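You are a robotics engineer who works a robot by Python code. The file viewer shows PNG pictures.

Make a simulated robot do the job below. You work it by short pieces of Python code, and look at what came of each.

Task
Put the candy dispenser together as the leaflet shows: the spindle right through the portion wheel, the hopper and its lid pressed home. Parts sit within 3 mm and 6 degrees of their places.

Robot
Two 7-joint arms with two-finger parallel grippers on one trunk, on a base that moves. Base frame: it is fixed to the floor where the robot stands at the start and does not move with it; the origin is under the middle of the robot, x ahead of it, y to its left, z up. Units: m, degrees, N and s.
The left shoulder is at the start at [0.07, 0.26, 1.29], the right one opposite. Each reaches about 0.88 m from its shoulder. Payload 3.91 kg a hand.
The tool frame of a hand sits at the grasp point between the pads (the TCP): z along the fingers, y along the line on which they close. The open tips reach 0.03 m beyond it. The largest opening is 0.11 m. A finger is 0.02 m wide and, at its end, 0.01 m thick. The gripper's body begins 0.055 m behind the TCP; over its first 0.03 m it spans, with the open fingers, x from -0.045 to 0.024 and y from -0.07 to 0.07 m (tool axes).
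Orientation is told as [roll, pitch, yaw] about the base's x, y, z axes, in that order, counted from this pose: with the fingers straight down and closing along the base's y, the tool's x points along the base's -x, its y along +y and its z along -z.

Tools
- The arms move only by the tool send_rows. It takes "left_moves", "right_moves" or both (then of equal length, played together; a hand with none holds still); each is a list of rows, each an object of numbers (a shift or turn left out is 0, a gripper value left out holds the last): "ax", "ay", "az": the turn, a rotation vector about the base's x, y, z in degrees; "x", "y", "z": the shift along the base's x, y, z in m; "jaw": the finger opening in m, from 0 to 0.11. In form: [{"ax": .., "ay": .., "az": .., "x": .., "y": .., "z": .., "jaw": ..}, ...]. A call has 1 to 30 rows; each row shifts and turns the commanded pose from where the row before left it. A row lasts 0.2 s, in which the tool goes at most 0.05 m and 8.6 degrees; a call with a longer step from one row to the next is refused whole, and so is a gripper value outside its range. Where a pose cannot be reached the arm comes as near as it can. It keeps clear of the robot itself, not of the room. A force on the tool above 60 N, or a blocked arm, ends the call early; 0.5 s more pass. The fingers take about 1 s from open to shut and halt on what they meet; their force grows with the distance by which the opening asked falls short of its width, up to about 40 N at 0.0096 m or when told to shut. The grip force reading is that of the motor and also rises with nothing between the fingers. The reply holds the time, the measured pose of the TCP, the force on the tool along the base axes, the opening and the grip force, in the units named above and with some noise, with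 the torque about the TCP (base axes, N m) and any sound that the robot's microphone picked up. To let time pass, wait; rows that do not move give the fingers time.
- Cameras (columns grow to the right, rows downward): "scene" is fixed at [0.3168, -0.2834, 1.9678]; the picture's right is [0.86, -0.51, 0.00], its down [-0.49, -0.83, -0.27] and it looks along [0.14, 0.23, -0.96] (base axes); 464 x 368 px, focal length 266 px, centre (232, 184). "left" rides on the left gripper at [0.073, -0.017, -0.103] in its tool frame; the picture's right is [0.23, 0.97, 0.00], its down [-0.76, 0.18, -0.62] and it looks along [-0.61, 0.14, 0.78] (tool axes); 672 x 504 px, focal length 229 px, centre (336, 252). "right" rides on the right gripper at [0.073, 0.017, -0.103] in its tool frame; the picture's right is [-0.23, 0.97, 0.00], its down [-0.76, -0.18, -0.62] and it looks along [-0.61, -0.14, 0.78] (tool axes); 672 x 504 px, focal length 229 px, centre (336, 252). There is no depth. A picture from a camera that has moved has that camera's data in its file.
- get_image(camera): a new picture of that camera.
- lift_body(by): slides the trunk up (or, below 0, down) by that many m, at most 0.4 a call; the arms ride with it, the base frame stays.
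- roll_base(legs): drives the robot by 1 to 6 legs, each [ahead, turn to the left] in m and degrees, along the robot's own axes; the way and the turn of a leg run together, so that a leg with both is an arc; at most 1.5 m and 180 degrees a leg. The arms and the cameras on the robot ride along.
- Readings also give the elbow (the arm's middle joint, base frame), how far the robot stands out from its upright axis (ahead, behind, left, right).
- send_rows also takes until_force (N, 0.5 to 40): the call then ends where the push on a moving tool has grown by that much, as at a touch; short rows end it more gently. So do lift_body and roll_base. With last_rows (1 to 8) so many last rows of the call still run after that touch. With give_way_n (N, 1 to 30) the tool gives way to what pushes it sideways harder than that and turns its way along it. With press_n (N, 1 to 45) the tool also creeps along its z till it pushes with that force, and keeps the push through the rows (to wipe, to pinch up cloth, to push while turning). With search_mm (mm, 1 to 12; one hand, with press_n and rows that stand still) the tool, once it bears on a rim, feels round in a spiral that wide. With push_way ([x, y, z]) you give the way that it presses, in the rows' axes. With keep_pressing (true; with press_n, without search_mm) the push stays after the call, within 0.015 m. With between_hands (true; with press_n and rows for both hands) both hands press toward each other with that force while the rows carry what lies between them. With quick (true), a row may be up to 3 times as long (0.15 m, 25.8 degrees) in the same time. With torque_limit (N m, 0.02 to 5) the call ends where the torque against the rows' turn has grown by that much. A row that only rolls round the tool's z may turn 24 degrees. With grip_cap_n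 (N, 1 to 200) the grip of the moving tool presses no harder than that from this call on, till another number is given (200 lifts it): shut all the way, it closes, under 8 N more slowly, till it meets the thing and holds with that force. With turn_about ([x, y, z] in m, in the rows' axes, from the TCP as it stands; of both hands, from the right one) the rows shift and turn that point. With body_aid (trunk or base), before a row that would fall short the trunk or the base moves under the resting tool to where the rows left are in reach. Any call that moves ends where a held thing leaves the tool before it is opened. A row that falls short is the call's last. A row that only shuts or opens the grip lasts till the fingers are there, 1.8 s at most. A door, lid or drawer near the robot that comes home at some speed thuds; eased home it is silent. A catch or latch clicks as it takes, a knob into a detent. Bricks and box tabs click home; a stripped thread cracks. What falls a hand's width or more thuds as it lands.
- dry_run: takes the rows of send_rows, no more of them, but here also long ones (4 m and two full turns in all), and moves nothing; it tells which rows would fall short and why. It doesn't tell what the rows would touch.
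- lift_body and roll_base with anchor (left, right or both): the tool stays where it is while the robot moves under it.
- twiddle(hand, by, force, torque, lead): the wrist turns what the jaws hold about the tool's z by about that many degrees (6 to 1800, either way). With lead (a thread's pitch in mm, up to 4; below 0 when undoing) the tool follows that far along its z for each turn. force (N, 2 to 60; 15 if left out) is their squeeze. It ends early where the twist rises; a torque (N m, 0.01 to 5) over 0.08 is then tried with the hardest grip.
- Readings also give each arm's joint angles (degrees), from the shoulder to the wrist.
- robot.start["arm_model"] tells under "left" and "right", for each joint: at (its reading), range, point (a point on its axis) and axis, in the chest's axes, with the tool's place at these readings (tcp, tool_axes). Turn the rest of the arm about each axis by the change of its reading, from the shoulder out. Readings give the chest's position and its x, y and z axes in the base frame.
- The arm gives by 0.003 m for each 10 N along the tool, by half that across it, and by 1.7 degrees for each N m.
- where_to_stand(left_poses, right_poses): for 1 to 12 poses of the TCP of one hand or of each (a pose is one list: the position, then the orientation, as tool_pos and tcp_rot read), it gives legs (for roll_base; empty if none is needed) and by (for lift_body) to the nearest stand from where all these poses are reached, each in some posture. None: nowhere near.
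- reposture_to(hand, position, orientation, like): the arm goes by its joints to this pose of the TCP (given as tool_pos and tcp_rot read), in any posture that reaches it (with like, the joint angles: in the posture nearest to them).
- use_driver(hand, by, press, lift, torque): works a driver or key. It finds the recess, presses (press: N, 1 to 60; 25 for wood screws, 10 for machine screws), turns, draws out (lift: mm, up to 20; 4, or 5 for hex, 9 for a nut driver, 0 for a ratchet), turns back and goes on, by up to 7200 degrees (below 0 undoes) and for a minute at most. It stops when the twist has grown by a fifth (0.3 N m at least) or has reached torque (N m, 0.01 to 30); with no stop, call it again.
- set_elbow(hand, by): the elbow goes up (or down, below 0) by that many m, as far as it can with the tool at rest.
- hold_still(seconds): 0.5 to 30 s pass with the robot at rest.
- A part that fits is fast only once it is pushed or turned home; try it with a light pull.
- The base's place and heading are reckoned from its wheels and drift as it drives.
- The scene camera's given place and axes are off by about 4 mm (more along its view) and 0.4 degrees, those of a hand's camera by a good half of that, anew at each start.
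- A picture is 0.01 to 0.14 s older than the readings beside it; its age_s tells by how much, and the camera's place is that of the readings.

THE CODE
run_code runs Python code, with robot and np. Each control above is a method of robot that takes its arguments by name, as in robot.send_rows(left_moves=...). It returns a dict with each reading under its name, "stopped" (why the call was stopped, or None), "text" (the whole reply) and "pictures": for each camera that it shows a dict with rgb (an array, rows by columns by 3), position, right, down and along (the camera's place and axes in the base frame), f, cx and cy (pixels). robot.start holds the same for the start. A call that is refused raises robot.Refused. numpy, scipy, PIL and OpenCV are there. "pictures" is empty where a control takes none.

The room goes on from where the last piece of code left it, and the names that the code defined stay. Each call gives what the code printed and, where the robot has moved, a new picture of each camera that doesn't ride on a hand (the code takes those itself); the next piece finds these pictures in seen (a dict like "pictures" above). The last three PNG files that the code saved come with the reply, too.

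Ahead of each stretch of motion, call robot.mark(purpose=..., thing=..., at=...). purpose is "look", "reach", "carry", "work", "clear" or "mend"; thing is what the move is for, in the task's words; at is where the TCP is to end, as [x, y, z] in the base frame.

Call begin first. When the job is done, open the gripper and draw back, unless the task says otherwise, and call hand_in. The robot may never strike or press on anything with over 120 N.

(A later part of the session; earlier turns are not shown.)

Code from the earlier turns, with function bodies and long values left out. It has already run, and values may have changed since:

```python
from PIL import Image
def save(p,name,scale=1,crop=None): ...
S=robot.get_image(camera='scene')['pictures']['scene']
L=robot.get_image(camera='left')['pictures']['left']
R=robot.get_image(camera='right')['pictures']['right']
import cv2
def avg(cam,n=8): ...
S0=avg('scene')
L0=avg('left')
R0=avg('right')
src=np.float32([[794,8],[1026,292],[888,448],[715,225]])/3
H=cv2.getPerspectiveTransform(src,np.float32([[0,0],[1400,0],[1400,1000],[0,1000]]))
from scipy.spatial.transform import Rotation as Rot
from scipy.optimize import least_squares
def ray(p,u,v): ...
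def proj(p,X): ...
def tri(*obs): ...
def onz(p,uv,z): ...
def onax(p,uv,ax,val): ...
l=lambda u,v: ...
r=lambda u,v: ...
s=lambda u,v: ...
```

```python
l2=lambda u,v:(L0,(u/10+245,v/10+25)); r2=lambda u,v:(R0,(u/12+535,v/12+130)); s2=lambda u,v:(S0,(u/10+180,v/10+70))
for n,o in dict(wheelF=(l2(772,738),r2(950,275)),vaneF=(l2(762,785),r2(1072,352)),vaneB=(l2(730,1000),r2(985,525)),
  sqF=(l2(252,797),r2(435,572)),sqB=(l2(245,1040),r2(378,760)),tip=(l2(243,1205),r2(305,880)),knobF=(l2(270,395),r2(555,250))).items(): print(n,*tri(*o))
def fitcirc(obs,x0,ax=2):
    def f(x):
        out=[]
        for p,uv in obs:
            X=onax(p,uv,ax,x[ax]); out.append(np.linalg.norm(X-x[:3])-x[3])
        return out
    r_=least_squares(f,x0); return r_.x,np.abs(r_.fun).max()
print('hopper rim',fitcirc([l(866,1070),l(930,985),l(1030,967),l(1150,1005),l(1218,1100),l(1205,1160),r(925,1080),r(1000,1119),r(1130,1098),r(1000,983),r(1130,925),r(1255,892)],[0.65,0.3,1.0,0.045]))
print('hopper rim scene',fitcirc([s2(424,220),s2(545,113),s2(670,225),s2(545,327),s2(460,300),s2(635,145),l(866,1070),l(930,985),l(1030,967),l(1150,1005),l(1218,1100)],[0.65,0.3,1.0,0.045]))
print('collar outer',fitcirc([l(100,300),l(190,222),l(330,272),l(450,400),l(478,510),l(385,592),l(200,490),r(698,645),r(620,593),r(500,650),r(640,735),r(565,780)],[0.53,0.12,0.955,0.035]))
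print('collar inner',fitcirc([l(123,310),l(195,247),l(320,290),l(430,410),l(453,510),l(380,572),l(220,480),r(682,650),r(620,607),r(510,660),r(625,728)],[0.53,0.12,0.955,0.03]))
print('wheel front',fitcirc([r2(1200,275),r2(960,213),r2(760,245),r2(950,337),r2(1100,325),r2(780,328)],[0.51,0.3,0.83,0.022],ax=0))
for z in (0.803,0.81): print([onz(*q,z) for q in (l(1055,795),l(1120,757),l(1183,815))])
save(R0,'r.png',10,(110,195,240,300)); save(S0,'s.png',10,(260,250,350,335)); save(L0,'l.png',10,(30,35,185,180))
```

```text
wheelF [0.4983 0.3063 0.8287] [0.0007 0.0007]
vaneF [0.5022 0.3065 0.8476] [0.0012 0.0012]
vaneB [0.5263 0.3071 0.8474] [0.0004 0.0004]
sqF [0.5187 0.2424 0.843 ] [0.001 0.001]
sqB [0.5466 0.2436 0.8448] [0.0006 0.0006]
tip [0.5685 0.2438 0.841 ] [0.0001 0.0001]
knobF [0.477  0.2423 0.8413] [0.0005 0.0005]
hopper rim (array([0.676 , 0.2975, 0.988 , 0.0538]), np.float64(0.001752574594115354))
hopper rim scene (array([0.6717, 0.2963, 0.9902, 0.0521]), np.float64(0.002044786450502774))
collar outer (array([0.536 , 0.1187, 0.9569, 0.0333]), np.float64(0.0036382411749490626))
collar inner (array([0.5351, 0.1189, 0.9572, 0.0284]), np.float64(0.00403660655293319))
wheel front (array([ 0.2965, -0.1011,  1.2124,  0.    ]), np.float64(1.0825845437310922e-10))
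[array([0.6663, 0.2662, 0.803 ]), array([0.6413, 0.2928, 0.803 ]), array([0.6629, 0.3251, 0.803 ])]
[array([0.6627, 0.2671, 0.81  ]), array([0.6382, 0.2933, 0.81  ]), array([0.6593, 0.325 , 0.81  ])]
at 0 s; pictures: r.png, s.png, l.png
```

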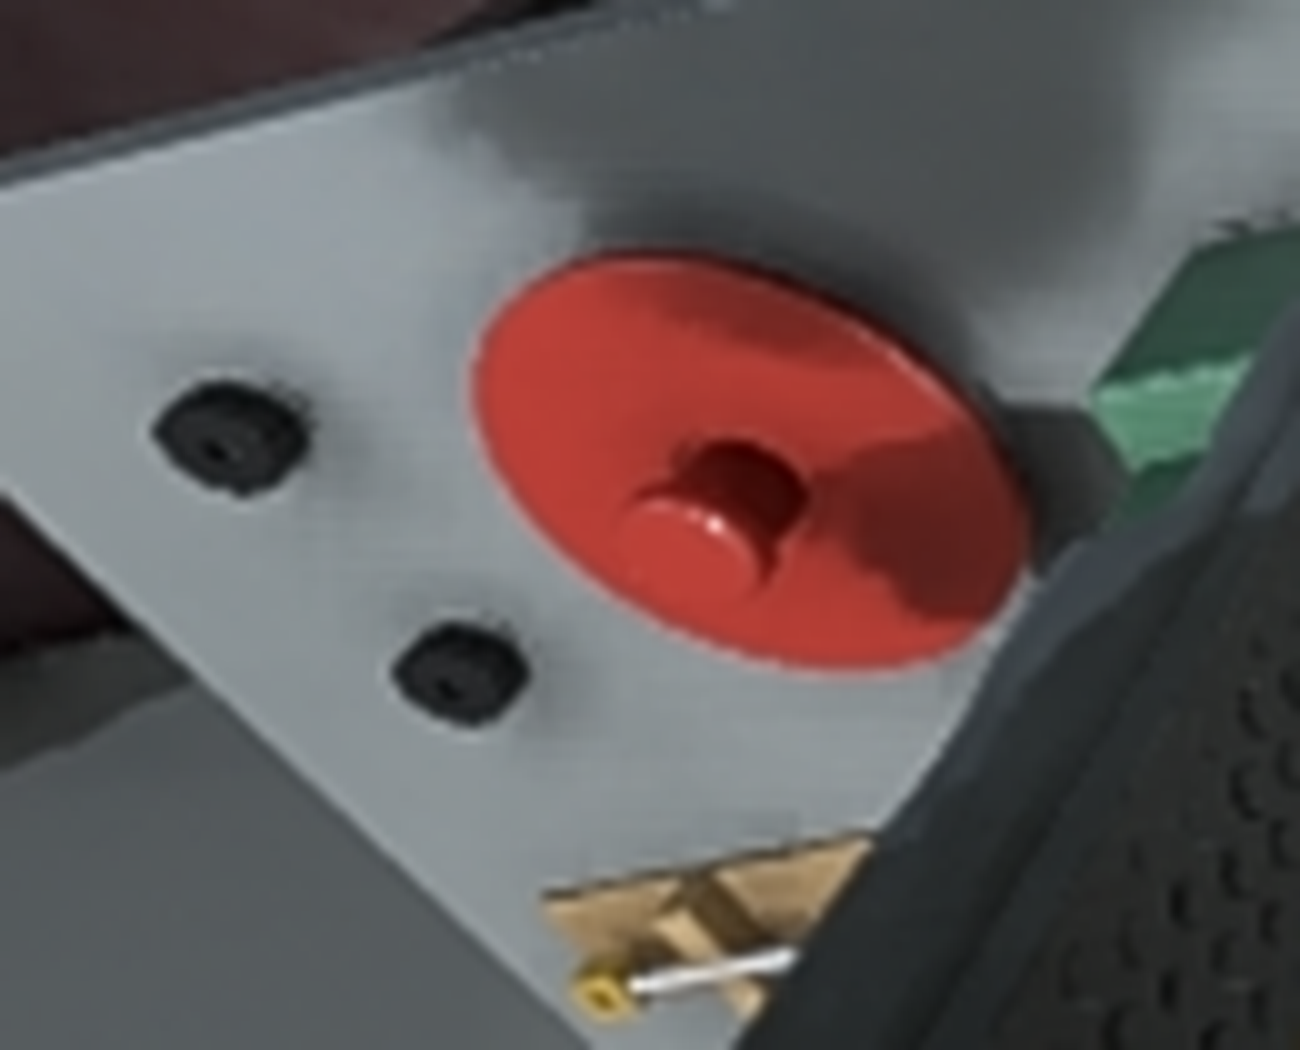

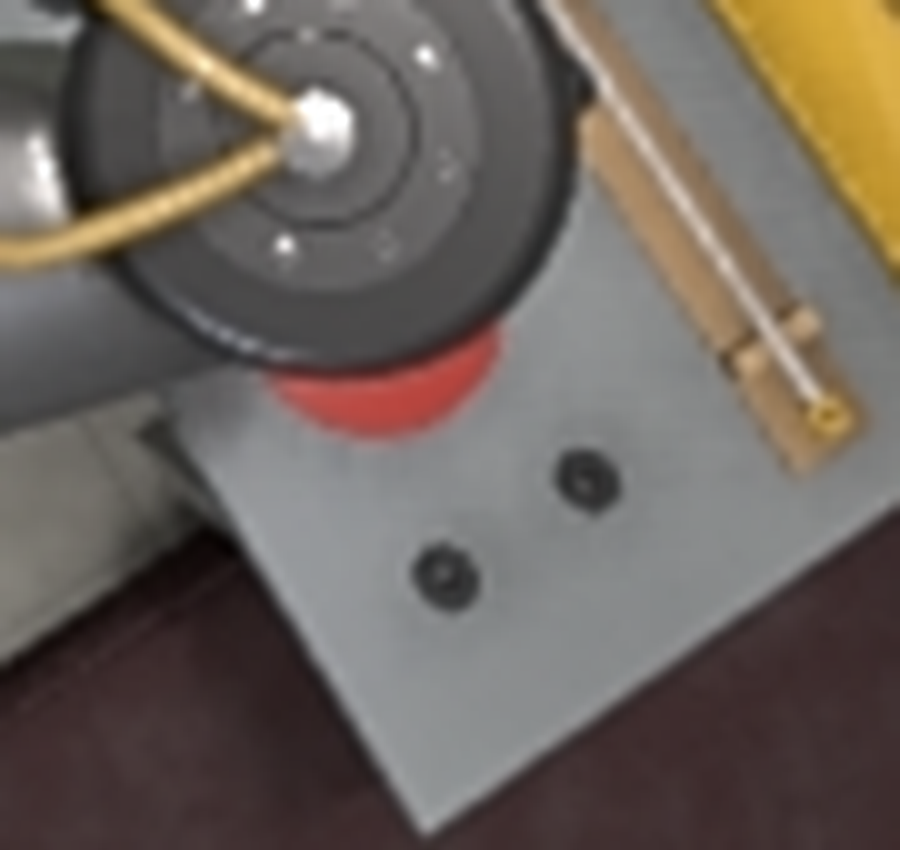

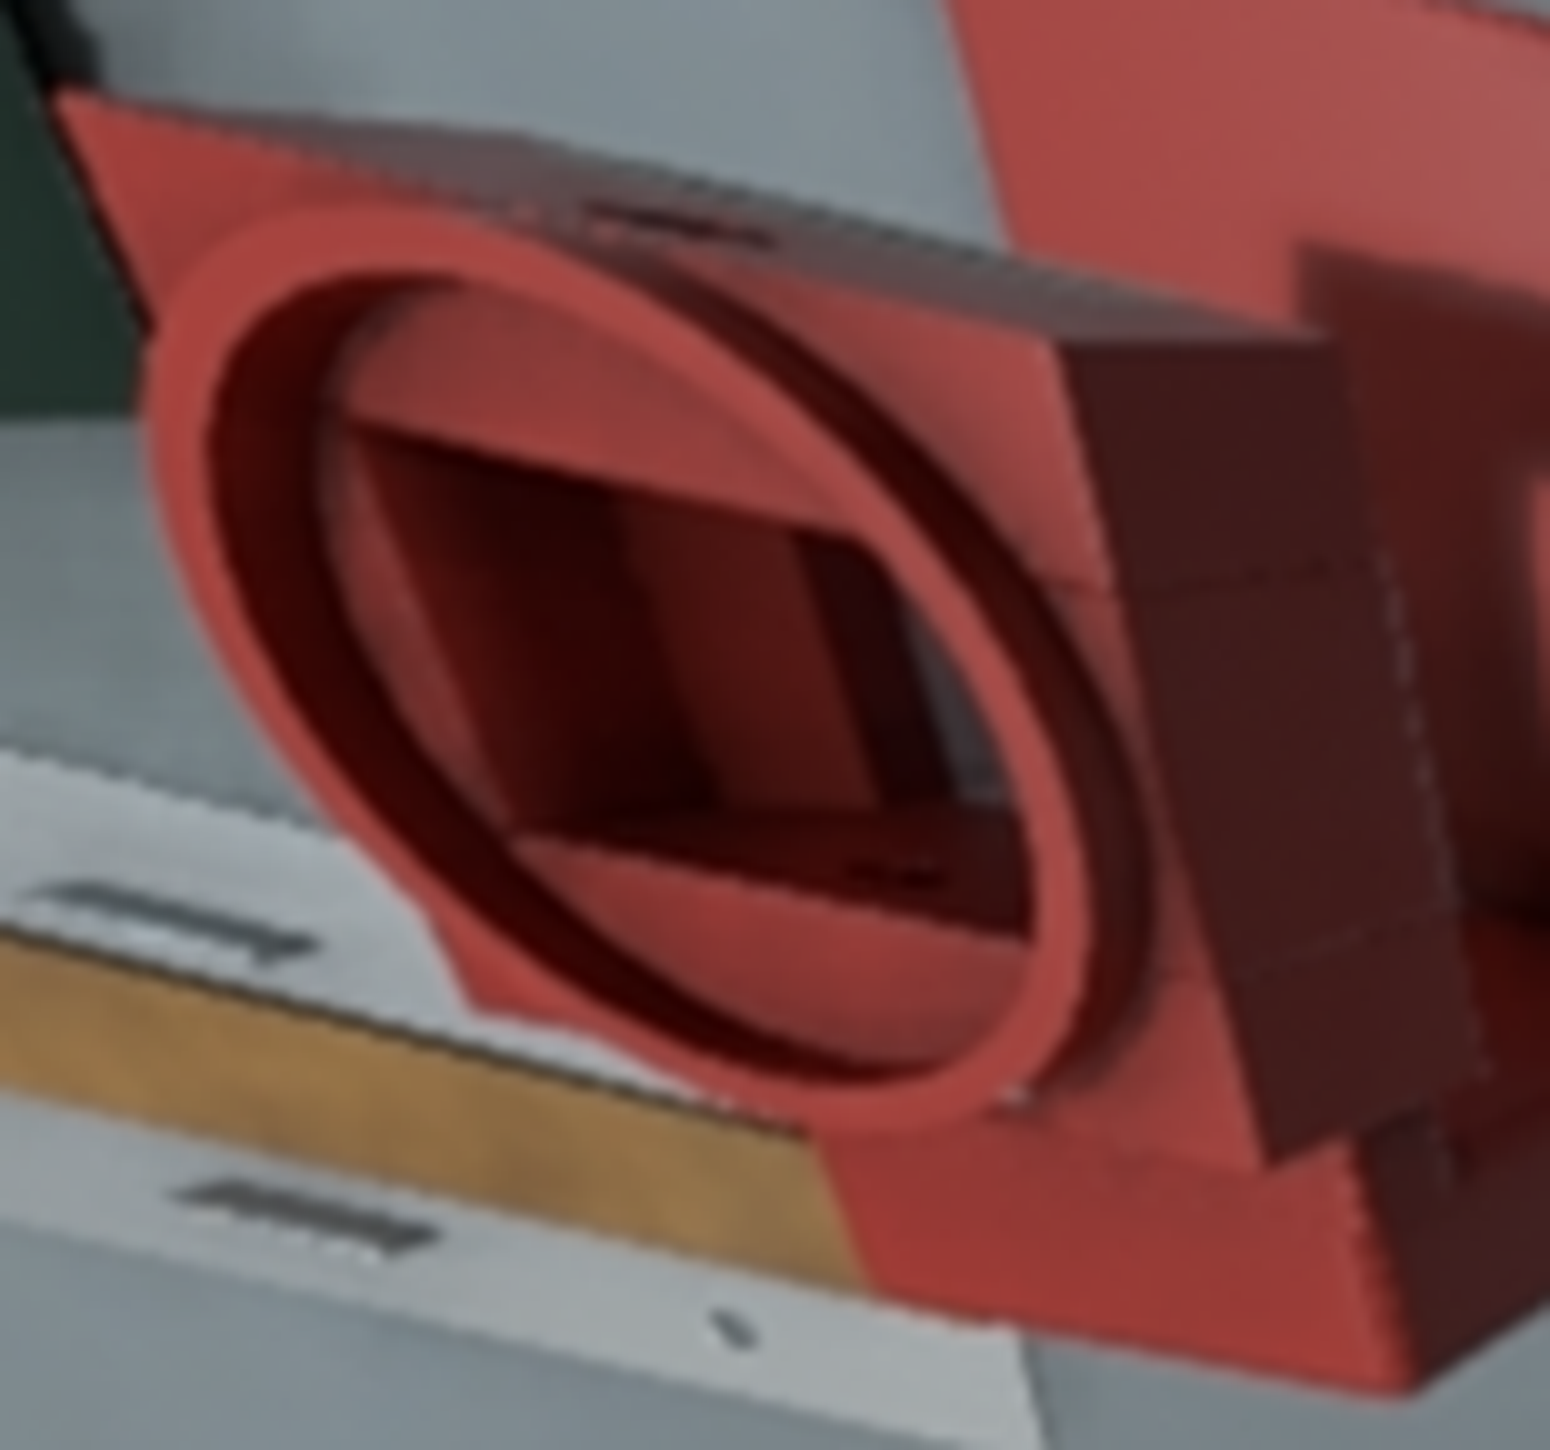

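```python
l3=lambda u,v:(L0,(u/10+30,v/10+35)); r3=lambda u,v:(R0,(u/10+110,v/10+195)); s3=lambda u,v:(S0,(u/10+260,v/10+250))
zt=0.946
for n,q in dict(FR=l3(55,90),FL=l3(1055,342),BL=l3(1265,1165),BR=l3(472,1010),pFR=l3(340,415),pBR=l3(512,840),pF=l3(850,540),pB=l3(1030,940),seamF=l3(1120,597),seamB=l3(1228,985),colBL=l3(1410,1395)).items(): print(n,onz(*q,zt))
def fitc_z(obs,z):
    P=np.array([onz(*q,z)[:2] for q in obs]); r_=least_squares(lambda x:np.linalg.norm(P-x[:2],axis=1)-x[2],[*P.mean(0),0.03]); return r_.x,np.abs(r_.fun).max()
inner=[l3(210,450),l3(250,320),l3(400,268),l3(600,330),l3(850,520),l3(1000,740),l3(1040,920),l3(990,1040),l3(850,1085),l3(600,990),l3(400,810),l3(260,600)]
outer=[l3(143,400),l3(210,250),l3(380,205),l3(600,265),l3(880,480),l3(1050,740),l3(1090,930),l3(1020,1080),l3(860,1135),l3(330,810),l3(190,590)]
for z in (0.954,0.956,0.958): print(z,fitc_z(inner,z),fitc_z(outer,z))
print('inner base',fitc_z([l3(320,450),l3(345,350),l3(430,290),l3(350,620),l3(430,760),l3(600,930),l3(800,1040),l3(900,1060)],zt))
lid=[r3(473,380),r3(540,280),r3(650,253),r3(850,320),r3(980,420),r3(1033,530),r3(980,640),r3(850,675),r3(650,620),r3(520,500)]
for z in (0.803,0.81,0.815,0.82): print('lid',z,fitc_z(lid,z),fitc_z([s3(270,380),s3(320,425),s3(380,440),s3(450,415),s3(500,345)],z))
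print(tri(r3(215,445),s3(447,572)),tri(r3(448,685),s3(588,482)),tri((R0,(172/2,440/2)),s3(428,838)))
print('knobtop',[fitc_z([r3(620,535),r3(660,500),r3(720,520),r3(762,570),r3(730,608),r3(660,590)],z) for z in (0.83,0.835,0.84,0.845)])
# wall and table corner
print('table corner',onz(L0,(803/2,45/2),0.803),onz(L0,(685/2,480/2),0.803))
print('leaflet',[ (onz(*s(*q),1.0),onz(*s(*q),1.2)) for q in [(794,8),(1026,292),(888,448),(715,225)]])
save(R0,'r.png',12,(475,185,580,270))
```

```text
FR [0.5028 0.0798 0.946 ]
FL [0.502 0.153 0.946]
BL [0.5693 0.1539 0.946 ]
BR [0.5713 0.0816 0.946 ]
pFR [0.5213 0.0918 0.946 ]
pBR [0.5539 0.0919 0.946 ]
pF [0.5211 0.1312 0.946 ]
pB [0.5521 0.1369 0.946 ]
seamF [0.5202 0.1532 0.946 ]
seamB [0.5521 0.1545 0.946 ]
colBL [0.5914 0.1634 0.946 ]
0.954 (array([0.537 , 0.1157, 0.03  ]), np.float64(0.001266142554673673)) (array([0.5373, 0.1152, 0.0346]), np.float64(0.00044499140604199044))
0.956 (array([0.5364, 0.1174, 0.0298]), np.float64(0.0012555516511171816)) (array([0.5367, 0.1169, 0.0344]), np.float64(0.0004412691859649598))
0.958 (array([0.5358, 0.1191, 0.0295]), np.float64(0.0012449607474126698)) (array([0.5361, 0.1186, 0.0341]), np.float64(0.00043754696592115255))
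inner base (array([0.5374, 0.1155, 0.0299]), np.float64(0.0003184951817260702))
lid 0.803 (array([ 0.5153, -0.4941,  0.0571]), np.float64(0.0015064185892334561)) (array([ 0.5057, -0.4939,  0.0546]), np.float64(0.0006727049629531509))
lid 0.81 (array([ 0.5116, -0.4874,  0.0561]), np.float64(0.0014806615542578075)) (array([ 0.5046, -0.4926,  0.0542]), np.float64(0.000668662264590697))
lid 0.815 (array([ 0.5089, -0.4826,  0.0554]), np.float64(0.0014622636720318452)) (array([ 0.5038, -0.4917,  0.054 ]), np.float64(0.0006657746227438366))
lid 0.82 (array([ 0.5062, -0.4778,  0.0547]), np.float64(0.0014438657901775093)) (array([ 0.503 , -0.4908,  0.0538]), np.float64(0.0006628869817802002))
(array([ 0.4733, -0.5926,  0.8128]), array([0.0019, 0.0019])) (array([ 0.5426, -0.5933,  0.8126]), array([0.0032, 0.0032])) (array([ 0.4163, -0.6744,  0.7911]), array([0.0039, 0.0039]))
knobtop [(array([ 0.5149, -0.4946,  0.0142]), np.float64(0.000603853072009955)), (array([ 0.5121, -0.4895,  0.0141]), np.float64(0.0005959575048228687)), (array([ 0.5092, -0.4843,  0.0139]), np.float64(0.0005880619376341031)), (array([ 0.5064, -0.4792,  0.0137]), np.float64(0.0005801663704498115))]
table corner [0.4026 0.3847 0.803 ] [0.7319 0.3938 0.803 ]
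leaflet [(array([1.0336, 0.6314, 1.    ]), array([0.8855, 0.4423, 1.2   ])), (array([1.0395, 0.0402, 1.    ]), array([ 0.8902, -0.0267,  1.2   ])), (array([ 0.7428, -0.0559,  1.    ]), array([ 0.6548, -0.1029,  1.2   ])), (array([0.7236, 0.3532, 1.    ]), array([0.6395, 0.2216, 1.2   ]))]
at 0 s; pictures: r.png
```

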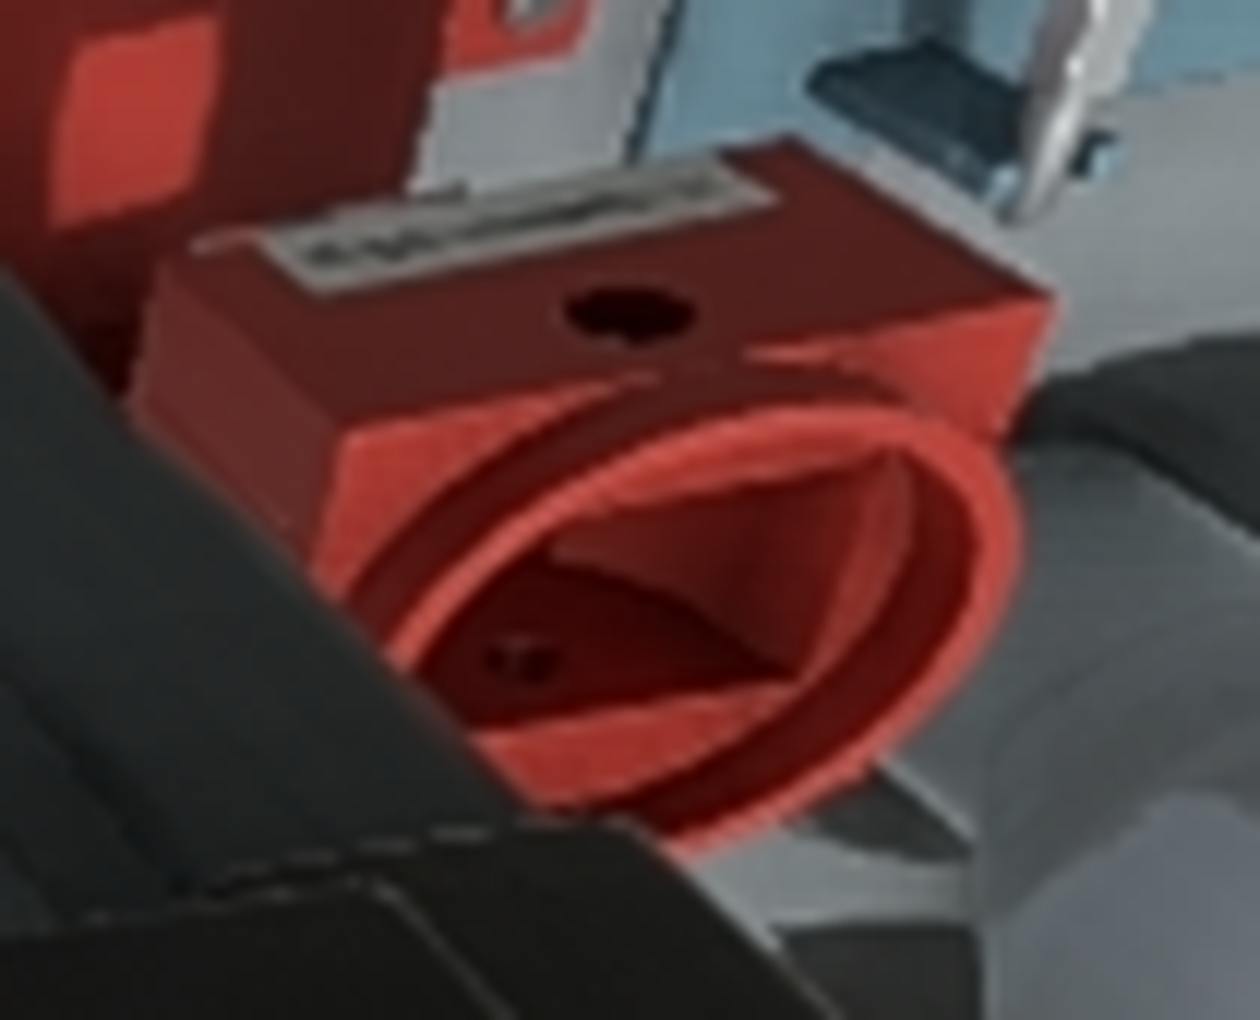

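```python
for q in [s(565,537),s(470,575),(R0,(936/2,10/2)),(R0,(932/2,80/2)),(R0,(921/2,100/2)),(R0,(918/2,225/2))]: print(onz(*q,0.0))
print(robot.dry_run(left_moves=[dict(x=-0.022,y=-0.029,z=-0.187),dict(z=-0.032),dict(z=0.16),dict(x=0.023,y=-0.19),dict(z=-0.055)])['text'])
print(robot.dry_run(left_moves=[dict(x=-0.05,y=-0.092,z=-0.227),dict(z=0.095),dict(x=-0.08,y=-0.127),dict(x=0.085)])['text'])
print(robot.dry_run(left_moves=[dict(x=0.136,y=-0.04,z=-0.1),dict(z=0.18),dict(x=-0.135,y=-0.18)])['text'])
print(robot.dry_run(right_moves=[dict(x=0.14,y=-0.37,z=-0.15),dict(z=-0.11),dict(z=0.35),dict(x=0.03,y=0.6)])['text'])
save(L0,'l.png',6,(215,165,440,320))
```

```text
[0.3259 0.3973 0.    ]
[0.0702 0.4308 0.    ]
[0.2295 0.407  0.    ]
[0.3266 0.4109 0.    ]
[0.3525 0.3931 0.    ]
[0.5756 0.4085 0.    ]
left hand would fall short: row 4, 5 (row 4: the arm would meet the robot's body; short by 0.167 m and 0.0 degrees; another posture of the arm reaches the last pose; with body_aid the robot looks for a place from which the rows are in reach)
left hand would fall short: row 1, 2, 3, 4 (row 1: joint 2, 3 at its end (1 is at the shoulder); short by 0.01 m and 0.0 degrees; another posture of the arm reaches the last pose; with body_aid the robot looks for a place from which the rows are in reach)
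left hand would fall short: row 3 (row 3: the arm would meet the robot's body; short by 0.143 m and 0.0 degrees; another posture of the arm reaches the last pose; with body_aid the robot looks for a place from which the rows are in reach)
right hand would fall short: row 1, 2, 3, 4 (row 1: joint 5, 7 at its end (1 is at the shoulder); short by 0.307 m and 0.0 degrees; no clear posture reaches the last pose from here; it does with the base 0.2 m ahead and 0.0 to the left and the trunk moved by -0.3; it does with the tool turned by [15.0, 0.0, 0.0] degrees about the base axes; with body_aid the robot looks for a place from which the rows are in reach)
at 0 s; pictures: scene, l.png
```

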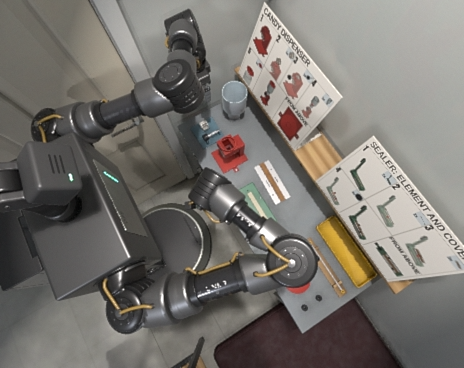

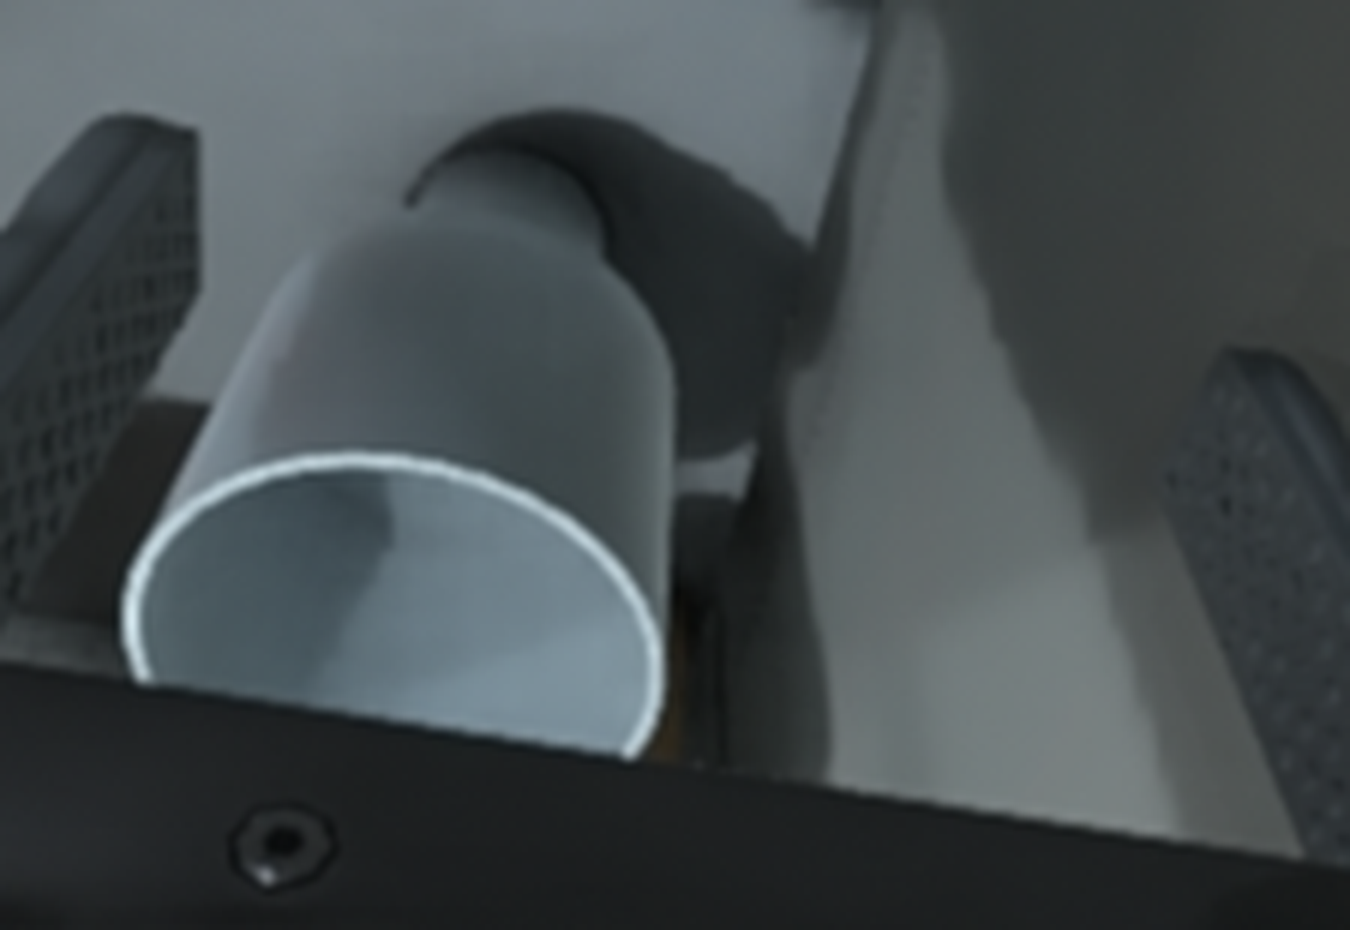

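```python
AM=robot.start['arm_model']
def fk(h,q,chest=np.array([0,0,1.29]),Rc=np.eye(3)):
    m=AM[h];R_=np.eye(3);t=np.zeros(3);pts=[]
    for i in range(7):
        p=np.array(m['point'][i]);a=np.array(m['axis'][i]);a/=np.linalg.norm(a)
        pts.append(R_@p+t)
        Ri=Rot.from_rotvec(a*np.radians(q[i]-m['at'][i])).as_matrix()
        t=R_@(p-Ri@p)+t;R_=R_@Ri
    T=R_@np.array(m['tool_axes']).T
    return Rc@(R_@np.array(m['tcp'])+t)+chest,Rc@T,np.array(pts)@Rc.T+chest
R0tool=np.diag([-1.,1,-1])
def rpy2R(rpy): return Rot.from_euler('xyz',rpy,degrees=True).as_matrix()@R0tool
def ik(h,pos,Rt,q0,chest=np.array([0,0,1.29]),Rc=np.eye(3),w=0.0):
    rg=np.array(AM[h]['range']);q0=np.clip(q0,rg[:,0]+1e-3,rg[:,1]-1e-3)
    def f(q):
        p,T,_=fk(h,q,chest,Rc)
        return np.r_[(p-pos)*1000,Rot.from_matrix(T@Rt.T).as_rotvec()*300,w*(q-q0)]
    r_=least_squares(f,q0,bounds=(rg[:,0],rg[:,1]),max_nfev=60)
    return r_.x,np.linalg.norm(r_.fun[:6])
rng=np.random.default_rng(0)
def sols(h,pos,rpy,chest=np.array([0,0,1.29]),n=25,Rc=np.eye(3)):
    rg=np.array(AM[h]['range']);out=[]
    for _ in range(n):
        q,e=ik(h,np.array(pos),rpy2R(rpy),rng.uniform(rg[:,0],rg[:,1]),chest,Rc)
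        if e<0.5: out.append((q,fk(h,q,chest,Rc)[2][3]))
    return sorted(out,key=lambda x:x[0][2])
import time;t0=time.time()
for nm,h,pos in [('wheel','left',(0.514,0.3065,0.868)),('wplace','left',(0.537,0.1165,0.975)),('spindle','left',(0.487,0.243,0.865)),('spre','left',(0.41,0.1165,0.96)),('hop','left',(0.672,0.296,1.0)),('hopplace','left',(0.537,0.1165,1.16)),('lid','right',(0.51,-0.487,0.85)),('lidplace','right',(0.537,0.1165,1.19))]:
    print(nm)
    for q,e in sols(h,pos,(0,0,0),n=14): print('  ',q.round(0),e.round(2))
print(time.time()-t0)
```

```text
wheel
   [ 67.  39. -82.  88. -82. -18. 137.] [0.36 0.48 1.17]
   [ 65.  39. -79.  88. -84. -19. 136.] [0.36 0.48 1.17]
   [  93.  -20.  133.   94.   48.    0. -163.] [0.43 0.15 1.29]
wplace
   [  93.   14. -105.   90.  -76.    3.  165.] [0.44 0.32 1.3 ]
   [ 88.  15. -97.  88. -82.  -1. 163.] [0.44 0.33 1.28]
   [ 88.  15. -97.  88. -83.  -2. 163.] [0.44 0.33 1.27]
spindle
   [ 74.  34. -97.  97. -76. -15. 152.] [0.39 0.44 1.19]
   [ 70.  34. -90.  96. -80. -18. 151.] [0.38 0.45 1.18]
   [ 69.  34. -89.  96. -81. -18. 151.] [0.38 0.45 1.17]
   [ 67.  34. -85.  96. -84. -20. 150.] [0.38 0.45 1.16]
   [ 67.  34. -85.  96. -84. -20. 150.] [0.38 0.45 1.16]
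spre
   [ 105.    9. -128.  120.  -52.   -3. -165.] [0.44 0.3  1.37]
hop
   [  91.   17. -104.   40.  -82.   11.  114.] [0.44 0.34 1.29]
   [  91.   17. -102.   39.  -83.   10.  113.] [0.44 0.34 1.29]
   [  91.   17. -102.   39.  -83.   10.  113.] [0.44 0.34 1.29]
   [  91.   17. -102.   39.  -83.   10.  113.] [0.44 0.34 1.29]
hopplace
   [ 114.   14. -102.   92.  -83.   23.  166.] [0.42 0.32 1.43]
lid
   [  90.   49. -133.   80.  -47.    7.  123.] [ 0.33 -0.53  1.27]
   [ 69.  54. -91.  74. -69.  -7. 109.] [ 0.3  -0.55  1.2 ]
   [ 54.  51. -59.  70. -83. -21. 101.] [ 0.29 -0.54  1.15]
   [ 53.  51. -57.  69. -84. -22. 100.] [ 0.28 -0.54  1.15]
   [  25.   22.   -2.   77.   59. -115.  -64.] [ 0.25 -0.4   0.99]
   [  24.   19.    4.   80.   46. -113.  -55.] [ 0.24 -0.39  0.98]
   [  68.   -3.   88.   70.   83.  -21. -156.] [ 0.42 -0.27  1.15]
lidplace
11.089727401733398
at 0 s; pictures: none, as the robot has not moved
```

```python
# fast DLS ik with analytic jacobian
def fkJ(h,q,chest,Rc=np.eye(3)):
    m=AM[h];R_=np.eye(3);t=np.zeros(3);pts=[];axs=[]
    for i in range(7):
        p=PT[h][i];a=AX[h][i]
        pts.append(R_@p+t);axs.append(R_@a)
        th=np.radians(q[i]-m['at'][i]);K=KK[h][i]
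        Ri=np.eye(3)+np.sin(th)*K+(1-np.cos(th))*K@K
        t=R_@(p-Ri@p)+t;R_=R_@Ri
    T=Rc@R_@np.array(m['tool_axes']).T;P=Rc@(R_@np.array(m['tcp'])+t)+chest
    pts=np.array(pts)@Rc.T+chest;axs=np.array(axs)@Rc.T
    J=np.vstack([np.cross(axs,P-pts).T,axs.T])
    return P,T,pts,J
PT={h:np.array(AM[h]['point']) for h in AM};AX={h:np.array([np.array(a)/np.linalg.norm(a) for a in AM[h]['axis']]) for h in AM}
KK={h:[np.array([[0,-a[2],a[1]],[a[2],0,-a[0]],[-a[1],a[0],0]]) for a in AX[h]] for h in AM}
def ikf(h,pos,Rt,q,chest,fix=None,Rc=np.eye(3),it=40):
    rg=np.array(AM[h]['range']);q=np.array(q,float)
    for _ in range(it):
        P,T,pts,J=fkJ(h,q,chest,Rc)
        e=np.r_[pos-P,0.3*Rot.from_matrix(Rt@T.T).as_rotvec()]
        if np.linalg.norm(e)<2e-4: return q,pts
        J=J.copy();J[3:]*=0.3
        if fix is not None: J[:,fix]=0
        dq=np.degrees(J.T@np.linalg.solve(J@J.T+1e-4*np.eye(6),e))
        dq*=min(1,30/np.abs(dq).max())
        q=np.clip(q+dq,rg[:,0],rg[:,1])
    return None,None
def scan(h,pos,rpy,cz,q3s,cxy=(0,0),hd=0):
    out=[];Rc=Rot.from_euler('z',hd,degrees=True).as_matrix()
    for q3 in q3s:
        for q7 in (-150,150,0):
            q0=[90,-10 if q3>0 else 20,q3,90,60*np.sign(q3),0,q7]
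            q,pts=ikf(h,np.array(pos),rpy2R(rpy),q0,np.array([*cxy,cz]),2,Rc)
            if q is not None: out.append((q,pts[3]));break
    return out
tasks=[('wheel',(0.514,0.3065,0.868)),('wplace',(0.537,0.1165,0.975)),('spindle',(0.487,0.243,0.865)),('spre',(0.41,0.1165,0.96)),('hop',(0.672,0.296,1.0)),('hopplace',(0.537,0.1165,1.16))]
for cz in (1.15,1.29,1.42):
    print('CZ',cz)
    for nm,pos in tasks:
        print(' ',nm)
        for q,e in scan('left',pos,(0,0,0),cz,(-145,-125,-100,100,125,145)): print('    ',q.round(0),e.round(2))
```

```text
CZ 1.15
  wheel
     [ 118.   30. -145.  107.  -46.   13.  160.] [0.38 0.43 1.28]
     [ 108.   38. -125.  105.  -64.    8.  155.] [0.37 0.47 1.23]
     [  94.   42. -100.  103.  -82.    1.  150.] [0.37 0.49 1.17]
  wplace
     [ 107.   15. -100.   93.  -84.   16.  167.] [0.43 0.33 1.25]
  spindle
     [ 109.   31. -125.  112.  -61.    6.  168.] [0.4  0.43 1.24]
     [  94.   36. -100.  110.  -82.    0.  164.] [0.39 0.46 1.17]
  spre
     [ 139.   -0. -145.  127.  -23.   17. -159.] [0.34 0.24 1.42]
     [ 127.   12. -125.  126.  -48.   16. -161.] [0.38 0.31 1.36]
     [ 110.   18. -100.  126.  -76.   14. -163.] [0.42 0.35 1.27]
  hop
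     [ 117.   12. -145.   57.  -61.   47.  135.] [0.41 0.32 1.3 ]
     [ 110.   14. -125.   44.  -83.   35.  117.] [0.43 0.32 1.26]
     [ 110.   -7.  125.   46.   81.   36. -125.] [0.43 0.24 1.26]
     [ 117.   -6.  145.   59.   56.   49. -145.] [0.42 0.24 1.3 ]
  hopplace
     [ 139.    6. -125.   84.  -69.   51.  161.] [0.33 0.28 1.43]
CZ 1.29
  wheel
     [  98.   28. -145.   96.  -39.    3.  156.] [0.41 0.42 1.31]
     [  90.   35. -125.   94.  -55.   -2.  148.] [0.39 0.46 1.27]
     [  77.   39. -100.   91.  -72.  -11.  141.] [0.37 0.48 1.21]
     [  90.  -23.  125.   94.   55.   -2. -160.] [0.43 0.14 1.27]
     [  98.  -15.  145.   96.   37.    4. -168.] [0.44 0.18 1.32]
  wplace
     [  90.   15. -100.   89.  -80.   -0.  164.] [0.44 0.33 1.28]
  spindle
     [  98.   20. -145.  102.  -38.   -1.  167.] [0.43 0.37 1.32]
     [  89.   29. -125.  100.  -55.   -6.  160.] [0.41 0.42 1.27]
     [  75.   34. -100.   97.  -74.  -14.  153.] [0.39 0.44 1.2 ]
  spre
     [ 115.   -1. -145.  121.  -31.   -1. -162.] [0.42 0.24 1.43]
     [ 104.   11. -125.  120.  -55.   -4. -166.] [0.44 0.31 1.36]
     [  87.   18. -100.  119.  -82.   -8. -169.] [0.44 0.34 1.26]
  hop
     [ 104.   14. -145.   59.  -49.   37.  142.] [0.44 0.33 1.36]
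     [  98.   17. -125.   50.  -68.   26.  126.] [0.44 0.34 1.32]
     [  90.   17. -100.   38.  -84.    8.  112.] [0.44 0.34 1.29]
     [  90.  -10.  100.   38.   84.    8. -119.] [0.45 0.23 1.29]
     [  98.  -10.  125.   50.   68.   27. -134.] [0.45 0.22 1.32]
     [ 104.   -7.  145.   59.   47.   37. -150.] [0.44 0.23 1.36]
  hopplace
CZ 1.42
  wheel
     [  80.   22. -145.   76.  -31.    3.  150.] [0.42 0.39 1.33]
     [  73.   29. -125.   74.  -45.   -4.  139.] [0.39 0.42 1.3 ]
     [  62.   32. -100.   70.  -58.  -14.  126.] [0.36 0.44 1.26]
     [  62.  -22.  100.   69.   61.  -17. -135.] [0.39 0.14 1.25]
     [  73.  -18.  125.   73.   47.   -5. -148.] [0.42 0.17 1.3 ]
     [  80.  -11.  145.   76.   32.    2. -161.] [0.43 0.2  1.33]
  wplace
     [  86.    8. -125.   79.  -54.    2.  164.] [0.45 0.29 1.38]
     [  74.   12. -100.   75.  -73.  -11.  152.] [0.43 0.31 1.31]
  spindle
     [  80.   17. -145.   82.  -32.   -3.  159.] [0.43 0.35 1.33]
     [  72.   24. -125.   80.  -46.   -9.  148.] [0.4  0.39 1.3 ]
     [  61.   28. -100.   77.  -60.  -19.  136.] [0.37 0.41 1.25]
     [  80.  -21.  145.   82.   31.   -3. -155.] [0.42 0.14 1.33]
  spre
     [  93.    1. -145.  107.  -36.  -11. -171.] [0.45 0.25 1.42]
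  hop
     [  87.   10. -145.   43.  -43.   34.  140.] [0.44 0.31 1.38]
     [  81.   10. -125.   30.  -62.   26.  119.] [0.44 0.3  1.34]
     [  81.   -3.  125.   28.   63.   25. -125.] [0.44 0.27 1.34]
     [  87.   -4.  145.   43.   44.   34. -146.] [0.45 0.25 1.38]
  hopplace
     [  97.   15. -100.   92.  -82.    6.  166.] [0.44 0.33 1.46]
at 0 s; pictures: none, as the robot has not moved
```

```python
def margin(h,q):
    rg=np.array(AM[h]['range']);return np.minimum(q-rg[:,0],rg[:,1]-q).min()
def best(h,pos,rpy,cz,q3s,cxy=(0,0),hd=0):
    o=scan(h,pos,rpy,cz,q3s,cxy,hd)
    if not o: return None
    return max(o,key=lambda x:margin(h,x[0])),len(o)
tasks=[('wheel',(0.514,0.3065,0.868)),('wplace',(0.537,0.1165,0.975)),('wabove',(0.537,0.1165,1.03)),('spindle',(0.487,0.243,0.865)),('spre',(0.41,0.1165,0.96)),('hop',(0.672,0.296,1.0)),('hopplace',(0.537,0.1165,1.16))]
for hd in (-20,-30):
  for cz in (1.29,1.42):
    print('hd',hd,'CZ',cz)
    for nm,pos in tasks:
        b=best('left',pos,(0,0,0),cz,(100,110,120,130,138,145),hd=hd)
        print('  ',nm,None if b is None else (b[0][0].round(0),b[0][1].round(2),b[1]))
    for nm,pos in [('lid',(0.51,-0.487,0.85)),('lidplace',(0.537,0.1165,1.19))]:
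        for yaw in (0,90):
            b=best('right',pos,(0,0,yaw),cz,(-80,-100,-120,-135),hd=hd)
            print('  ',nm,yaw,None if b is None else (b[0][0].round(0),b[0][1].round(2),b[1]))
d=robot.dry_run(left_moves=[dict(x=-0.022,y=-0.029,z=-0.187)]);print({k:v for k,v in d.items() if k!='pictures'})
print(robot.where_to_stand(left_poses=[[*p,0,0,0] for n,p in tasks])['text'])
```

```text
hd -20 CZ 1.29
   wheel (array([  72.,   -8.,  100.,  108.,   84.,  -21., -170.]), array([0.48, 0.08, 1.17]), 1)
   wplace (array([ 115.,  -20.,  145.,  116.,   40.,    3., -156.]), array([ 0.44, -0.  ,  1.42]), 1)
   wabove (array([ 123.,  -20.,  145.,  119.,   40.,   10., -158.]), array([0.41, 0.01, 1.47]), 1)
   spindle (array([  77.,  -17.,  110.,  116.,   74.,  -21., -168.]), array([0.46, 0.02, 1.2 ]), 3)
   spre None
   hop (array([ 104.,    3.,  120.,   84.,   61.,   17., -158.]), array([0.52, 0.14, 1.36]), 5)
   hopplace (array([ 142.,  -20.,  145.,  120.,   41.,   28., -158.]), array([0.34, 0.03, 1.56]), 1)
   lid 0 (array([  81.,   15., -120.,   45.,  -60.,   16.,  106.]), array([ 0.29, -0.46,  1.22]), 4)
   lid 90 (array([  81.,   15., -120.,   45.,  -60.,   16.,   16.]), array([ 0.29, -0.46,  1.22]), 4)
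   lidplace 0 None
   lidplace 90 None
hd -20 CZ 1.42
   wheel (array([  66.,   -4.,  120.,   89.,   58.,  -23., -155.]), array([0.48, 0.11, 1.25]), 6)
   wplace (array([  96.,  -18.,  145.,  104.,   37.,   -6., -150.]), array([ 0.46, -0.  ,  1.43]), 2)
   wabove (array([ 104.,  -19.,  145.,  110.,   38.,   -3., -153.]), array([ 0.45, -0.  ,  1.48]), 2)
   spindle (array([  71.,  -10.,  130.,   97.,   48.,  -23., -155.]), array([0.47, 0.06, 1.28]), 6)
   spre None
   hop (array([  86.,    5.,  120.,   71.,   61.,    5., -149.]), array([0.53, 0.15, 1.38]), 6)
   hopplace (array([ 123.,  -20.,  145.,  119.,   40.,   10., -158.]), array([0.41, 0.01, 1.6 ]), 1)
   lid 0 None
   lid 90 None
   lidplace 0 None
   lidplace 90 None
hd -30 CZ 1.29
   wheel (array([ 98.,  23., 138., 117.,  40., -13., 170.]), array([0.57, 0.17, 1.31]), 2)
   wplace (array([ 109.,  -14.,  130.,  125.,   51.,   -3., -163.]), array([ 0.47, -0.05,  1.39]), 5)
   wabove (array([ 118.,  -14.,  130.,  128.,   49.,    4., -165.]), array([ 0.45, -0.04,  1.45]), 5)
   spindle None
   spre None
   hop (array([ 101.,   12.,  110.,   92.,   67.,   10., -164.]), array([0.56, 0.11, 1.35]), 3)
   hopplace (array([ 140.,  -16.,  130.,  128.,   44.,   25., -166.]), array([ 0.37, -0.01,  1.56]), 5)
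   lid 0 None
   lid 90 None
   lidplace 0 None
   lidplace 90 None
hd -30 CZ 1.42
   wheel (array([  61.,    6.,  120.,   93.,   65.,  -30., -160.]), array([0.5 , 0.09, 1.23]), 5)
   wplace (array([  92.,  -11.,  138.,  111.,   44.,  -14., -154.]), array([ 0.49, -0.04,  1.41]), 6)
   wabove (array([ 101.,  -10.,  138.,  118.,   44.,  -10., -159.]), array([ 0.49, -0.04,  1.47]), 5)
   spindle (array([  61.,   -5.,  120.,  101.,   63.,  -34., -155.]), array([0.47, 0.02, 1.22]), 6)
   spre (array([  86.,  -17.,  145.,  129.,   43.,  -35., -159.]), array([ 0.46, -0.07,  1.37]), 2)
   hop (array([  86.,   15.,  120.,   80.,   61.,    1., -157.]), array([0.56, 0.12, 1.38]), 5)
   hopplace (array([ 118.,  -14.,  130.,  128.,   49.,    4., -165.]), array([ 0.45, -0.04,  1.58]), 5)
   lid 0 None
   lid 90 None
   lidplace 0 None
   lidplace 90 None
{'stopped': None, 'text': 'every row is in reach', 'every row is in reach': ''}
legs: [[0.0, -30.0]]
by: 0.1
at 0 s; pictures: scene
```

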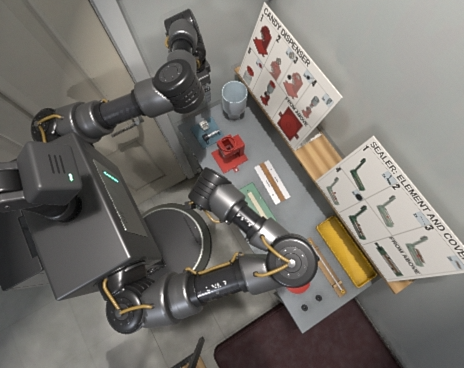

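```python
def scanC(h,pos,rpy,cz,q3s,cxy=(0,0),hd=0):
    out=[];Rc=Rot.from_euler('z',hd,degrees=True).as_matrix()
    for q3 in q3s:
        for q0 in ([30,5,q3,80,0,-80,0],[30,5,q3,80,q3,-60,-q3]):
            q,pts=ikf(h,np.array(pos),rpy2R(rpy),q0,np.array([*cxy,cz]),2,Rc)
            if q is not None: out.append((q,pts[3]));break
    return out
T2=[('wheel',(0.514,0.3065,0.868),0),('wup',(0.514,0.3065,1.03),0),('wabove',(0.537,0.1165,1.03),0),('wplace',(0.537,0.1165,0.975),0),('spindle',(0.48,0.243,0.865),-25),('spre',(0.40,0.1165,0.96),-25),('shome',(0.48,0.1165,0.96),-25),('hop',(0.672,0.296,0.97),-60),('hopplace',(0.537,0.1165,1.12),-60),('hopplace',(0.537,0.1165,1.12),-80)]
for cz in (1.35,1.42):
    print('CZ',cz)
    for nm,pos,p in T2:
        print(' ',nm,p)
        for q,e in scanC('left',pos,(0,p,0),cz,(-50,-25,0,25)): print('    ',q.round(0),e.round(2))
```

```text
CZ 1.35
  wheel 0
     [  24.   13.  -25.   82.   67. -113.  -46.] [0.24 0.33 1.02]
     [  17.    4.    0.   89.   13. -107.  -14.] [0.21 0.29 1.  ]
     [  21.   -5.   25.   87.  -44. -109.   20.] [0.23 0.24 1.01]
  wup 0
  wabove 0
  wplace 0
  spindle -25
     [ 30.  36. -50. 105. -68. -62. 120.] [0.25 0.46 1.08]
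     [ 17.  26. -25. 104. -75. -70. 104.] [0.2  0.41 1.03]
     [  1.   4.   0. 108. -30. -83.  31.] [0.11 0.29 0.97]
  spre -25
     [  13.   18.  -50.  128.    6. -107.   46.] [0.17 0.35 1.  ]
     [   1.    2.  -25.  128.  -27. -107.   50.] [0.11 0.26 0.97]
     [  -3.  -19.    0.  128.  -64. -109.   54.] [0.08 0.14 0.99]
  shome -25
     [  21.   14.  -50.  116.   27. -103.   25.] [0.22 0.33 1.01]
     [  11.    2.  -25.  116.  -16. -103.   41.] [0.17 0.26 0.98]
     [  10.  -15.    0.  114.  -62. -107.   57.] [0.16 0.16 1.  ]
  hop -60
     [ 32.  38. -50.  92.   1. -47.  58.] [0.25 0.47 1.09]
     [ 21.  25. -25.  92.  -3. -47.  37.] [0.22 0.41 1.03]
     [ 16.   7.   0.  92.  -7. -48.  10.] [0.2 0.3 1. ]
     [ 20. -13.  25.  92. -10. -50. -20.] [0.22 0.19 1.01]
  hopplace -60
     [ 38.  22. -50. 128. -28. -98.  81.] [0.31 0.38 1.08]
     [ 27.   7. -25. 128. -61. -99.  85.] [0.26 0.29 1.03]
  hopplace -80
     [ 14.   2. -50. 125.  70. -43. -34.] [0.18 0.25 0.99]
     [  0. -17. -25. 126.  37. -40. -39.] [0.1  0.14 0.99]
CZ 1.42
  wheel 0
     [ 41.  29. -50.  64. -77. -41. 105.] [0.31 0.42 1.18]
     [ 33.  22. -25.  61. -83. -58.  93.] [0.29 0.39 1.14]
     [ 17.   2.   0.  77.  24. -94. -24.] [0.21 0.27 1.07]
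  wup 0
  wabove 0
  wplace 0
     [  26.   -4.  -25.   84.   21. -110.    4.] [0.26 0.22 1.09]
     [  24.  -13.    0.   83.  -35. -111.   38.] [0.25 0.17 1.1 ]
  spindle -25
     [ 21.  34. -50.  95. -37. -60.  89.] [0.2  0.45 1.12]
     [  6.  22. -25.  96. -28. -66.  58.] [0.14 0.39 1.07]
     [ -2.  -6.   0.  97.  14. -69. -16.] [0.09 0.22 1.04]
  spre -25
     [  9.  20. -50. 119.  -2. -94.  55.] [0.15 0.37 1.06]
     [  1.   7. -25. 118. -49. -95.  75.] [0.11 0.29 1.04]
  shome -25
     [ 15.  12. -50. 106.  35. -91.  16.] [0.19 0.32 1.06]
     [ 11.   6. -25. 106. -39. -91.  65.] [0.17 0.29 1.05]
  hop -60
     [ 28.  32. -50.  81.   8. -37.  52.] [0.24 0.44 1.14]
     [ 18.  21. -25.  81.   3. -35.  31.] [0.21 0.38 1.09]
     [ 15.   5.   0.  81.  -5. -36.   6.] [0.2  0.29 1.06]
     [ 18. -11.  25.  81. -11. -38. -19.] [0.21 0.2  1.07]
  hopplace -60
     [ 38.  19. -50. 120. -76. -95. 129.] [0.31 0.36 1.14]
     [  6. -20. -25. 121.  61. -53. -56.] [0.13 0.12 1.07]
  hopplace -80
     [  9.   7. -50. 116.  58. -34. -16.] [0.15 0.28 1.05]
     [ -4. -11. -25. 117.  30. -30. -24.] [0.07 0.18 1.05]
at 0 s; pictures: none, as the robot has not moved
```

```python
def arc(a,t):
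    t=np.radians(t); return np.array([a*np.sin(t)/t,a*(1-np.cos(t))/t])
T3=[('wheel',(0.514,0.3065,0.868),0),('wup',(0.514,0.3065,1.0),0),('wabove',(0.537,0.1165,1.03),0),('wplace',(0.537,0.1165,0.975),0),('spindle',(0.487,0.243,0.865),0),('spre',(0.41,0.1165,0.96),0),('spindle20',(0.48,0.243,0.862),-20),('spre20',(0.405,0.1165,0.957),-20),('hop',(0.672,0.296,0.99),0),('hopup',(0.672,0.296,1.15),0),('hopplace',(0.537,0.1165,1.16),0)]
print([t[0] for t in T3])
for a in (0,-0.07,-0.14):
  for hd in (-25,-32,-40):
    for cz in (1.36,1.42):
        row=[]
        for nm,pos,p in T3:
            b=best('left',pos,(0,p,0),cz,(110,120,130,138,144),arc(a,hd),hd)
            row.append(-1 if b is None else int(margin('left',b[0][0])))
        print(a,hd,cz,row)
```

```text
['wheel', 'wup', 'wabove', 'wplace', 'spindle', 'spre', 'spindle20', 'spre20', 'hop', 'hopup', 'hopplace']
0 -25 1.36 [6, 3, 5, 5, 10, -1, 8, -1, 14, 10, 5]
0 -25 1.42 [15, -1, 6, 6, 14, -1, 9, -1, 20, 12, 5]
0 -32 1.36 [1, 9, 8, 11, 3, 3, -1, -1, 12, 3, 4]
0 -32 1.42 [11, 4, 11, 10, 15, 4, 16, -1, 14, 4, 5]
0 -40 1.36 [2, 17, 0, 6, -1, -1, 5, -1, 6, 9, -1]
0 -40 1.42 [8, 9, 7, 13, 11, 1, 17, 1, 9, 9, -1]
-0.07 -25 1.36 [14, 1, 9, 9, 15, 2, 13, -1, 20, 20, 8]
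-0.07 -25 1.42 [23, 8, 9, 9, 17, 2, 12, -1, 20, 20, 8]
-0.07 -32 1.36 [10, 1, 13, 13, 13, 7, 15, 0, 22, 15, 12]
-0.07 -32 1.42 [20, 2, 13, 14, 22, 6, 17, -1, 21, 14, 13]
-0.07 -40 1.36 [5, 8, 13, 17, 8, 4, 7, 2, 14, 7, 8]
-0.07 -40 1.42 [16, 3, 18, 18, 18, 12, 18, 3, 20, 11, 10]
-0.14 -25 1.36 [24, 13, 11, 12, 19, 3, 15, -1, -1, 9, 10]
-0.14 -25 1.42 [27, 16, 12, 13, 21, 3, 15, -1, -1, 9, 10]
-0.14 -32 1.36 [21, 9, 17, 17, 23, 9, 17, 3, 17, 17, 16]
-0.14 -32 1.42 [25, 12, 17, 17, 25, 9, 17, 2, -1, 17, 16]
-0.14 -40 1.36 [16, 2, 21, 21, 19, 14, 21, 9, 17, 18, 18]
-0.14 -40 1.42 [21, 9, 21, 22, 22, 13, 21, 6, 17, 22, 20]
at 0 s; pictures: none, as the robot has not moved
```

```python
def emul(base,hd,dz,path,start=None):
    # path: list of (pos, rpy) in world; returns dry-run rows from the present pose
    Rc=Rot.from_euler('z',hd,degrees=True).as_matrix()
    st=robot.start
    p=np.array(st['left_tool_pos']);Rt=rpy2R(st['left_tcp_rot']);rows=[]
    for pos,rpy in path:
        pb=Rc.T@(np.array(pos)-np.array([*base,dz]));Rb=Rc.T@rpy2R(rpy)
        rv=Rot.from_matrix(Rb@Rt.T).as_rotvec(degrees=True);d=pb-p
        rows.append(dict(x=d[0],y=d[1],z=d[2],ax=rv[0],ay=rv[1],az=rv[2]));p=pb;Rt=Rb
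    return [{k:float(v) for k,v in r_.items()} for r_ in rows]
Z=(0,0,0)
def jobpath(P):
  SP=(0,P,0)
  return [((0.537,0.1165,1.07),Z),((0.514,0.3065,0.92),Z),((0.514,0.3065,0.868),Z),((0.514,0.3065,0.93),Z),((0.53,0.21,1.03),Z),((0.537,0.1165,1.03),Z),((0.537,0.1165,0.975),Z),((0.537,0.1165,1.02),Z),
 ((0.48,0.243,0.98),SP),((0.48,0.243,0.862),SP),((0.47,0.243,0.92),SP),((0.405,0.1165,0.957),SP),((0.48,0.1165,0.957),SP),((0.47,0.1165,1.03),SP),((0.672,0.296,1.07),Z),((0.672,0.296,0.99),Z),((0.65,0.28,1.17),Z),((0.537,0.1165,1.17),Z),((0.537,0.1165,1.13),Z),((0.537,0.1165,1.2),Z)]
for a,hd,dz in [(-0.12,-35,0.1),(-0.12,-35,0.06),(-0.14,-38,0.08),(-0.12,-30,0.08),(-0.07,-35,0.1)]:
  for P in (0,-20):
    print(a,hd,dz,P,robot.dry_run(left_moves=emul(arc(a,hd),hd,dz,jobpath(P)))['text'])
for z in (0,0.45,0.8): print(z,onz(*s(610,1015),z),onz(*s(570,1100),z),onz(*s(645,1050),z),onz(*s(840,915),z))
```

```text
-0.12 -35 0.1 0 every row is in reach
-0.12 -35 0.1 -20 every row is in reach
-0.12 -35 0.06 0 every row is in reach
-0.12 -35 0.06 -20 left hand would fall short: row 9 (row 9: joint 5, 7 at its end (1 is at the shoulder); short by 0.013 m and 2.0 degrees; another posture of the arm reaches the last pose; with body_aid the robot looks for a place from which the rows are in reach)
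-0.14 -38 0.08 0 every row is in reach
-0.14 -38 0.08 -20 every row is in reach
-0.12 -30 0.08 0 every row is in reach
-0.12 -30 0.08 -20 every row is in reach
-0.07 -35 0.1 0 every row is in reach
-0.07 -35 0.1 -20 left hand would fall short: row 9 (row 9: joint 5, 7 at its end (1 is at the shoulder); short by 0.037 m and 5.0 degrees; another posture of the arm reaches the last pose; with body_aid the robot looks for a place from which the rows are in reach)
0 [-0.1057 -0.6264  0.    ] [-0.2587 -0.7258  0.    ] [-0.0729 -0.725   0.    ] [ 0.4432 -0.7141  0.    ]
0.45 [-0.0091 -0.5479  0.45  ] [-0.1271 -0.6246  0.45  ] [ 0.0162 -0.624   0.45  ] [ 0.4143 -0.6156  0.45  ]
0.8 [ 0.066  -0.4869  0.8   ] [-0.0247 -0.5459  0.8   ] [ 0.0856 -0.5455  0.8   ] [ 0.3918 -0.539   0.8   ]
at 0 s; pictures: scene
```

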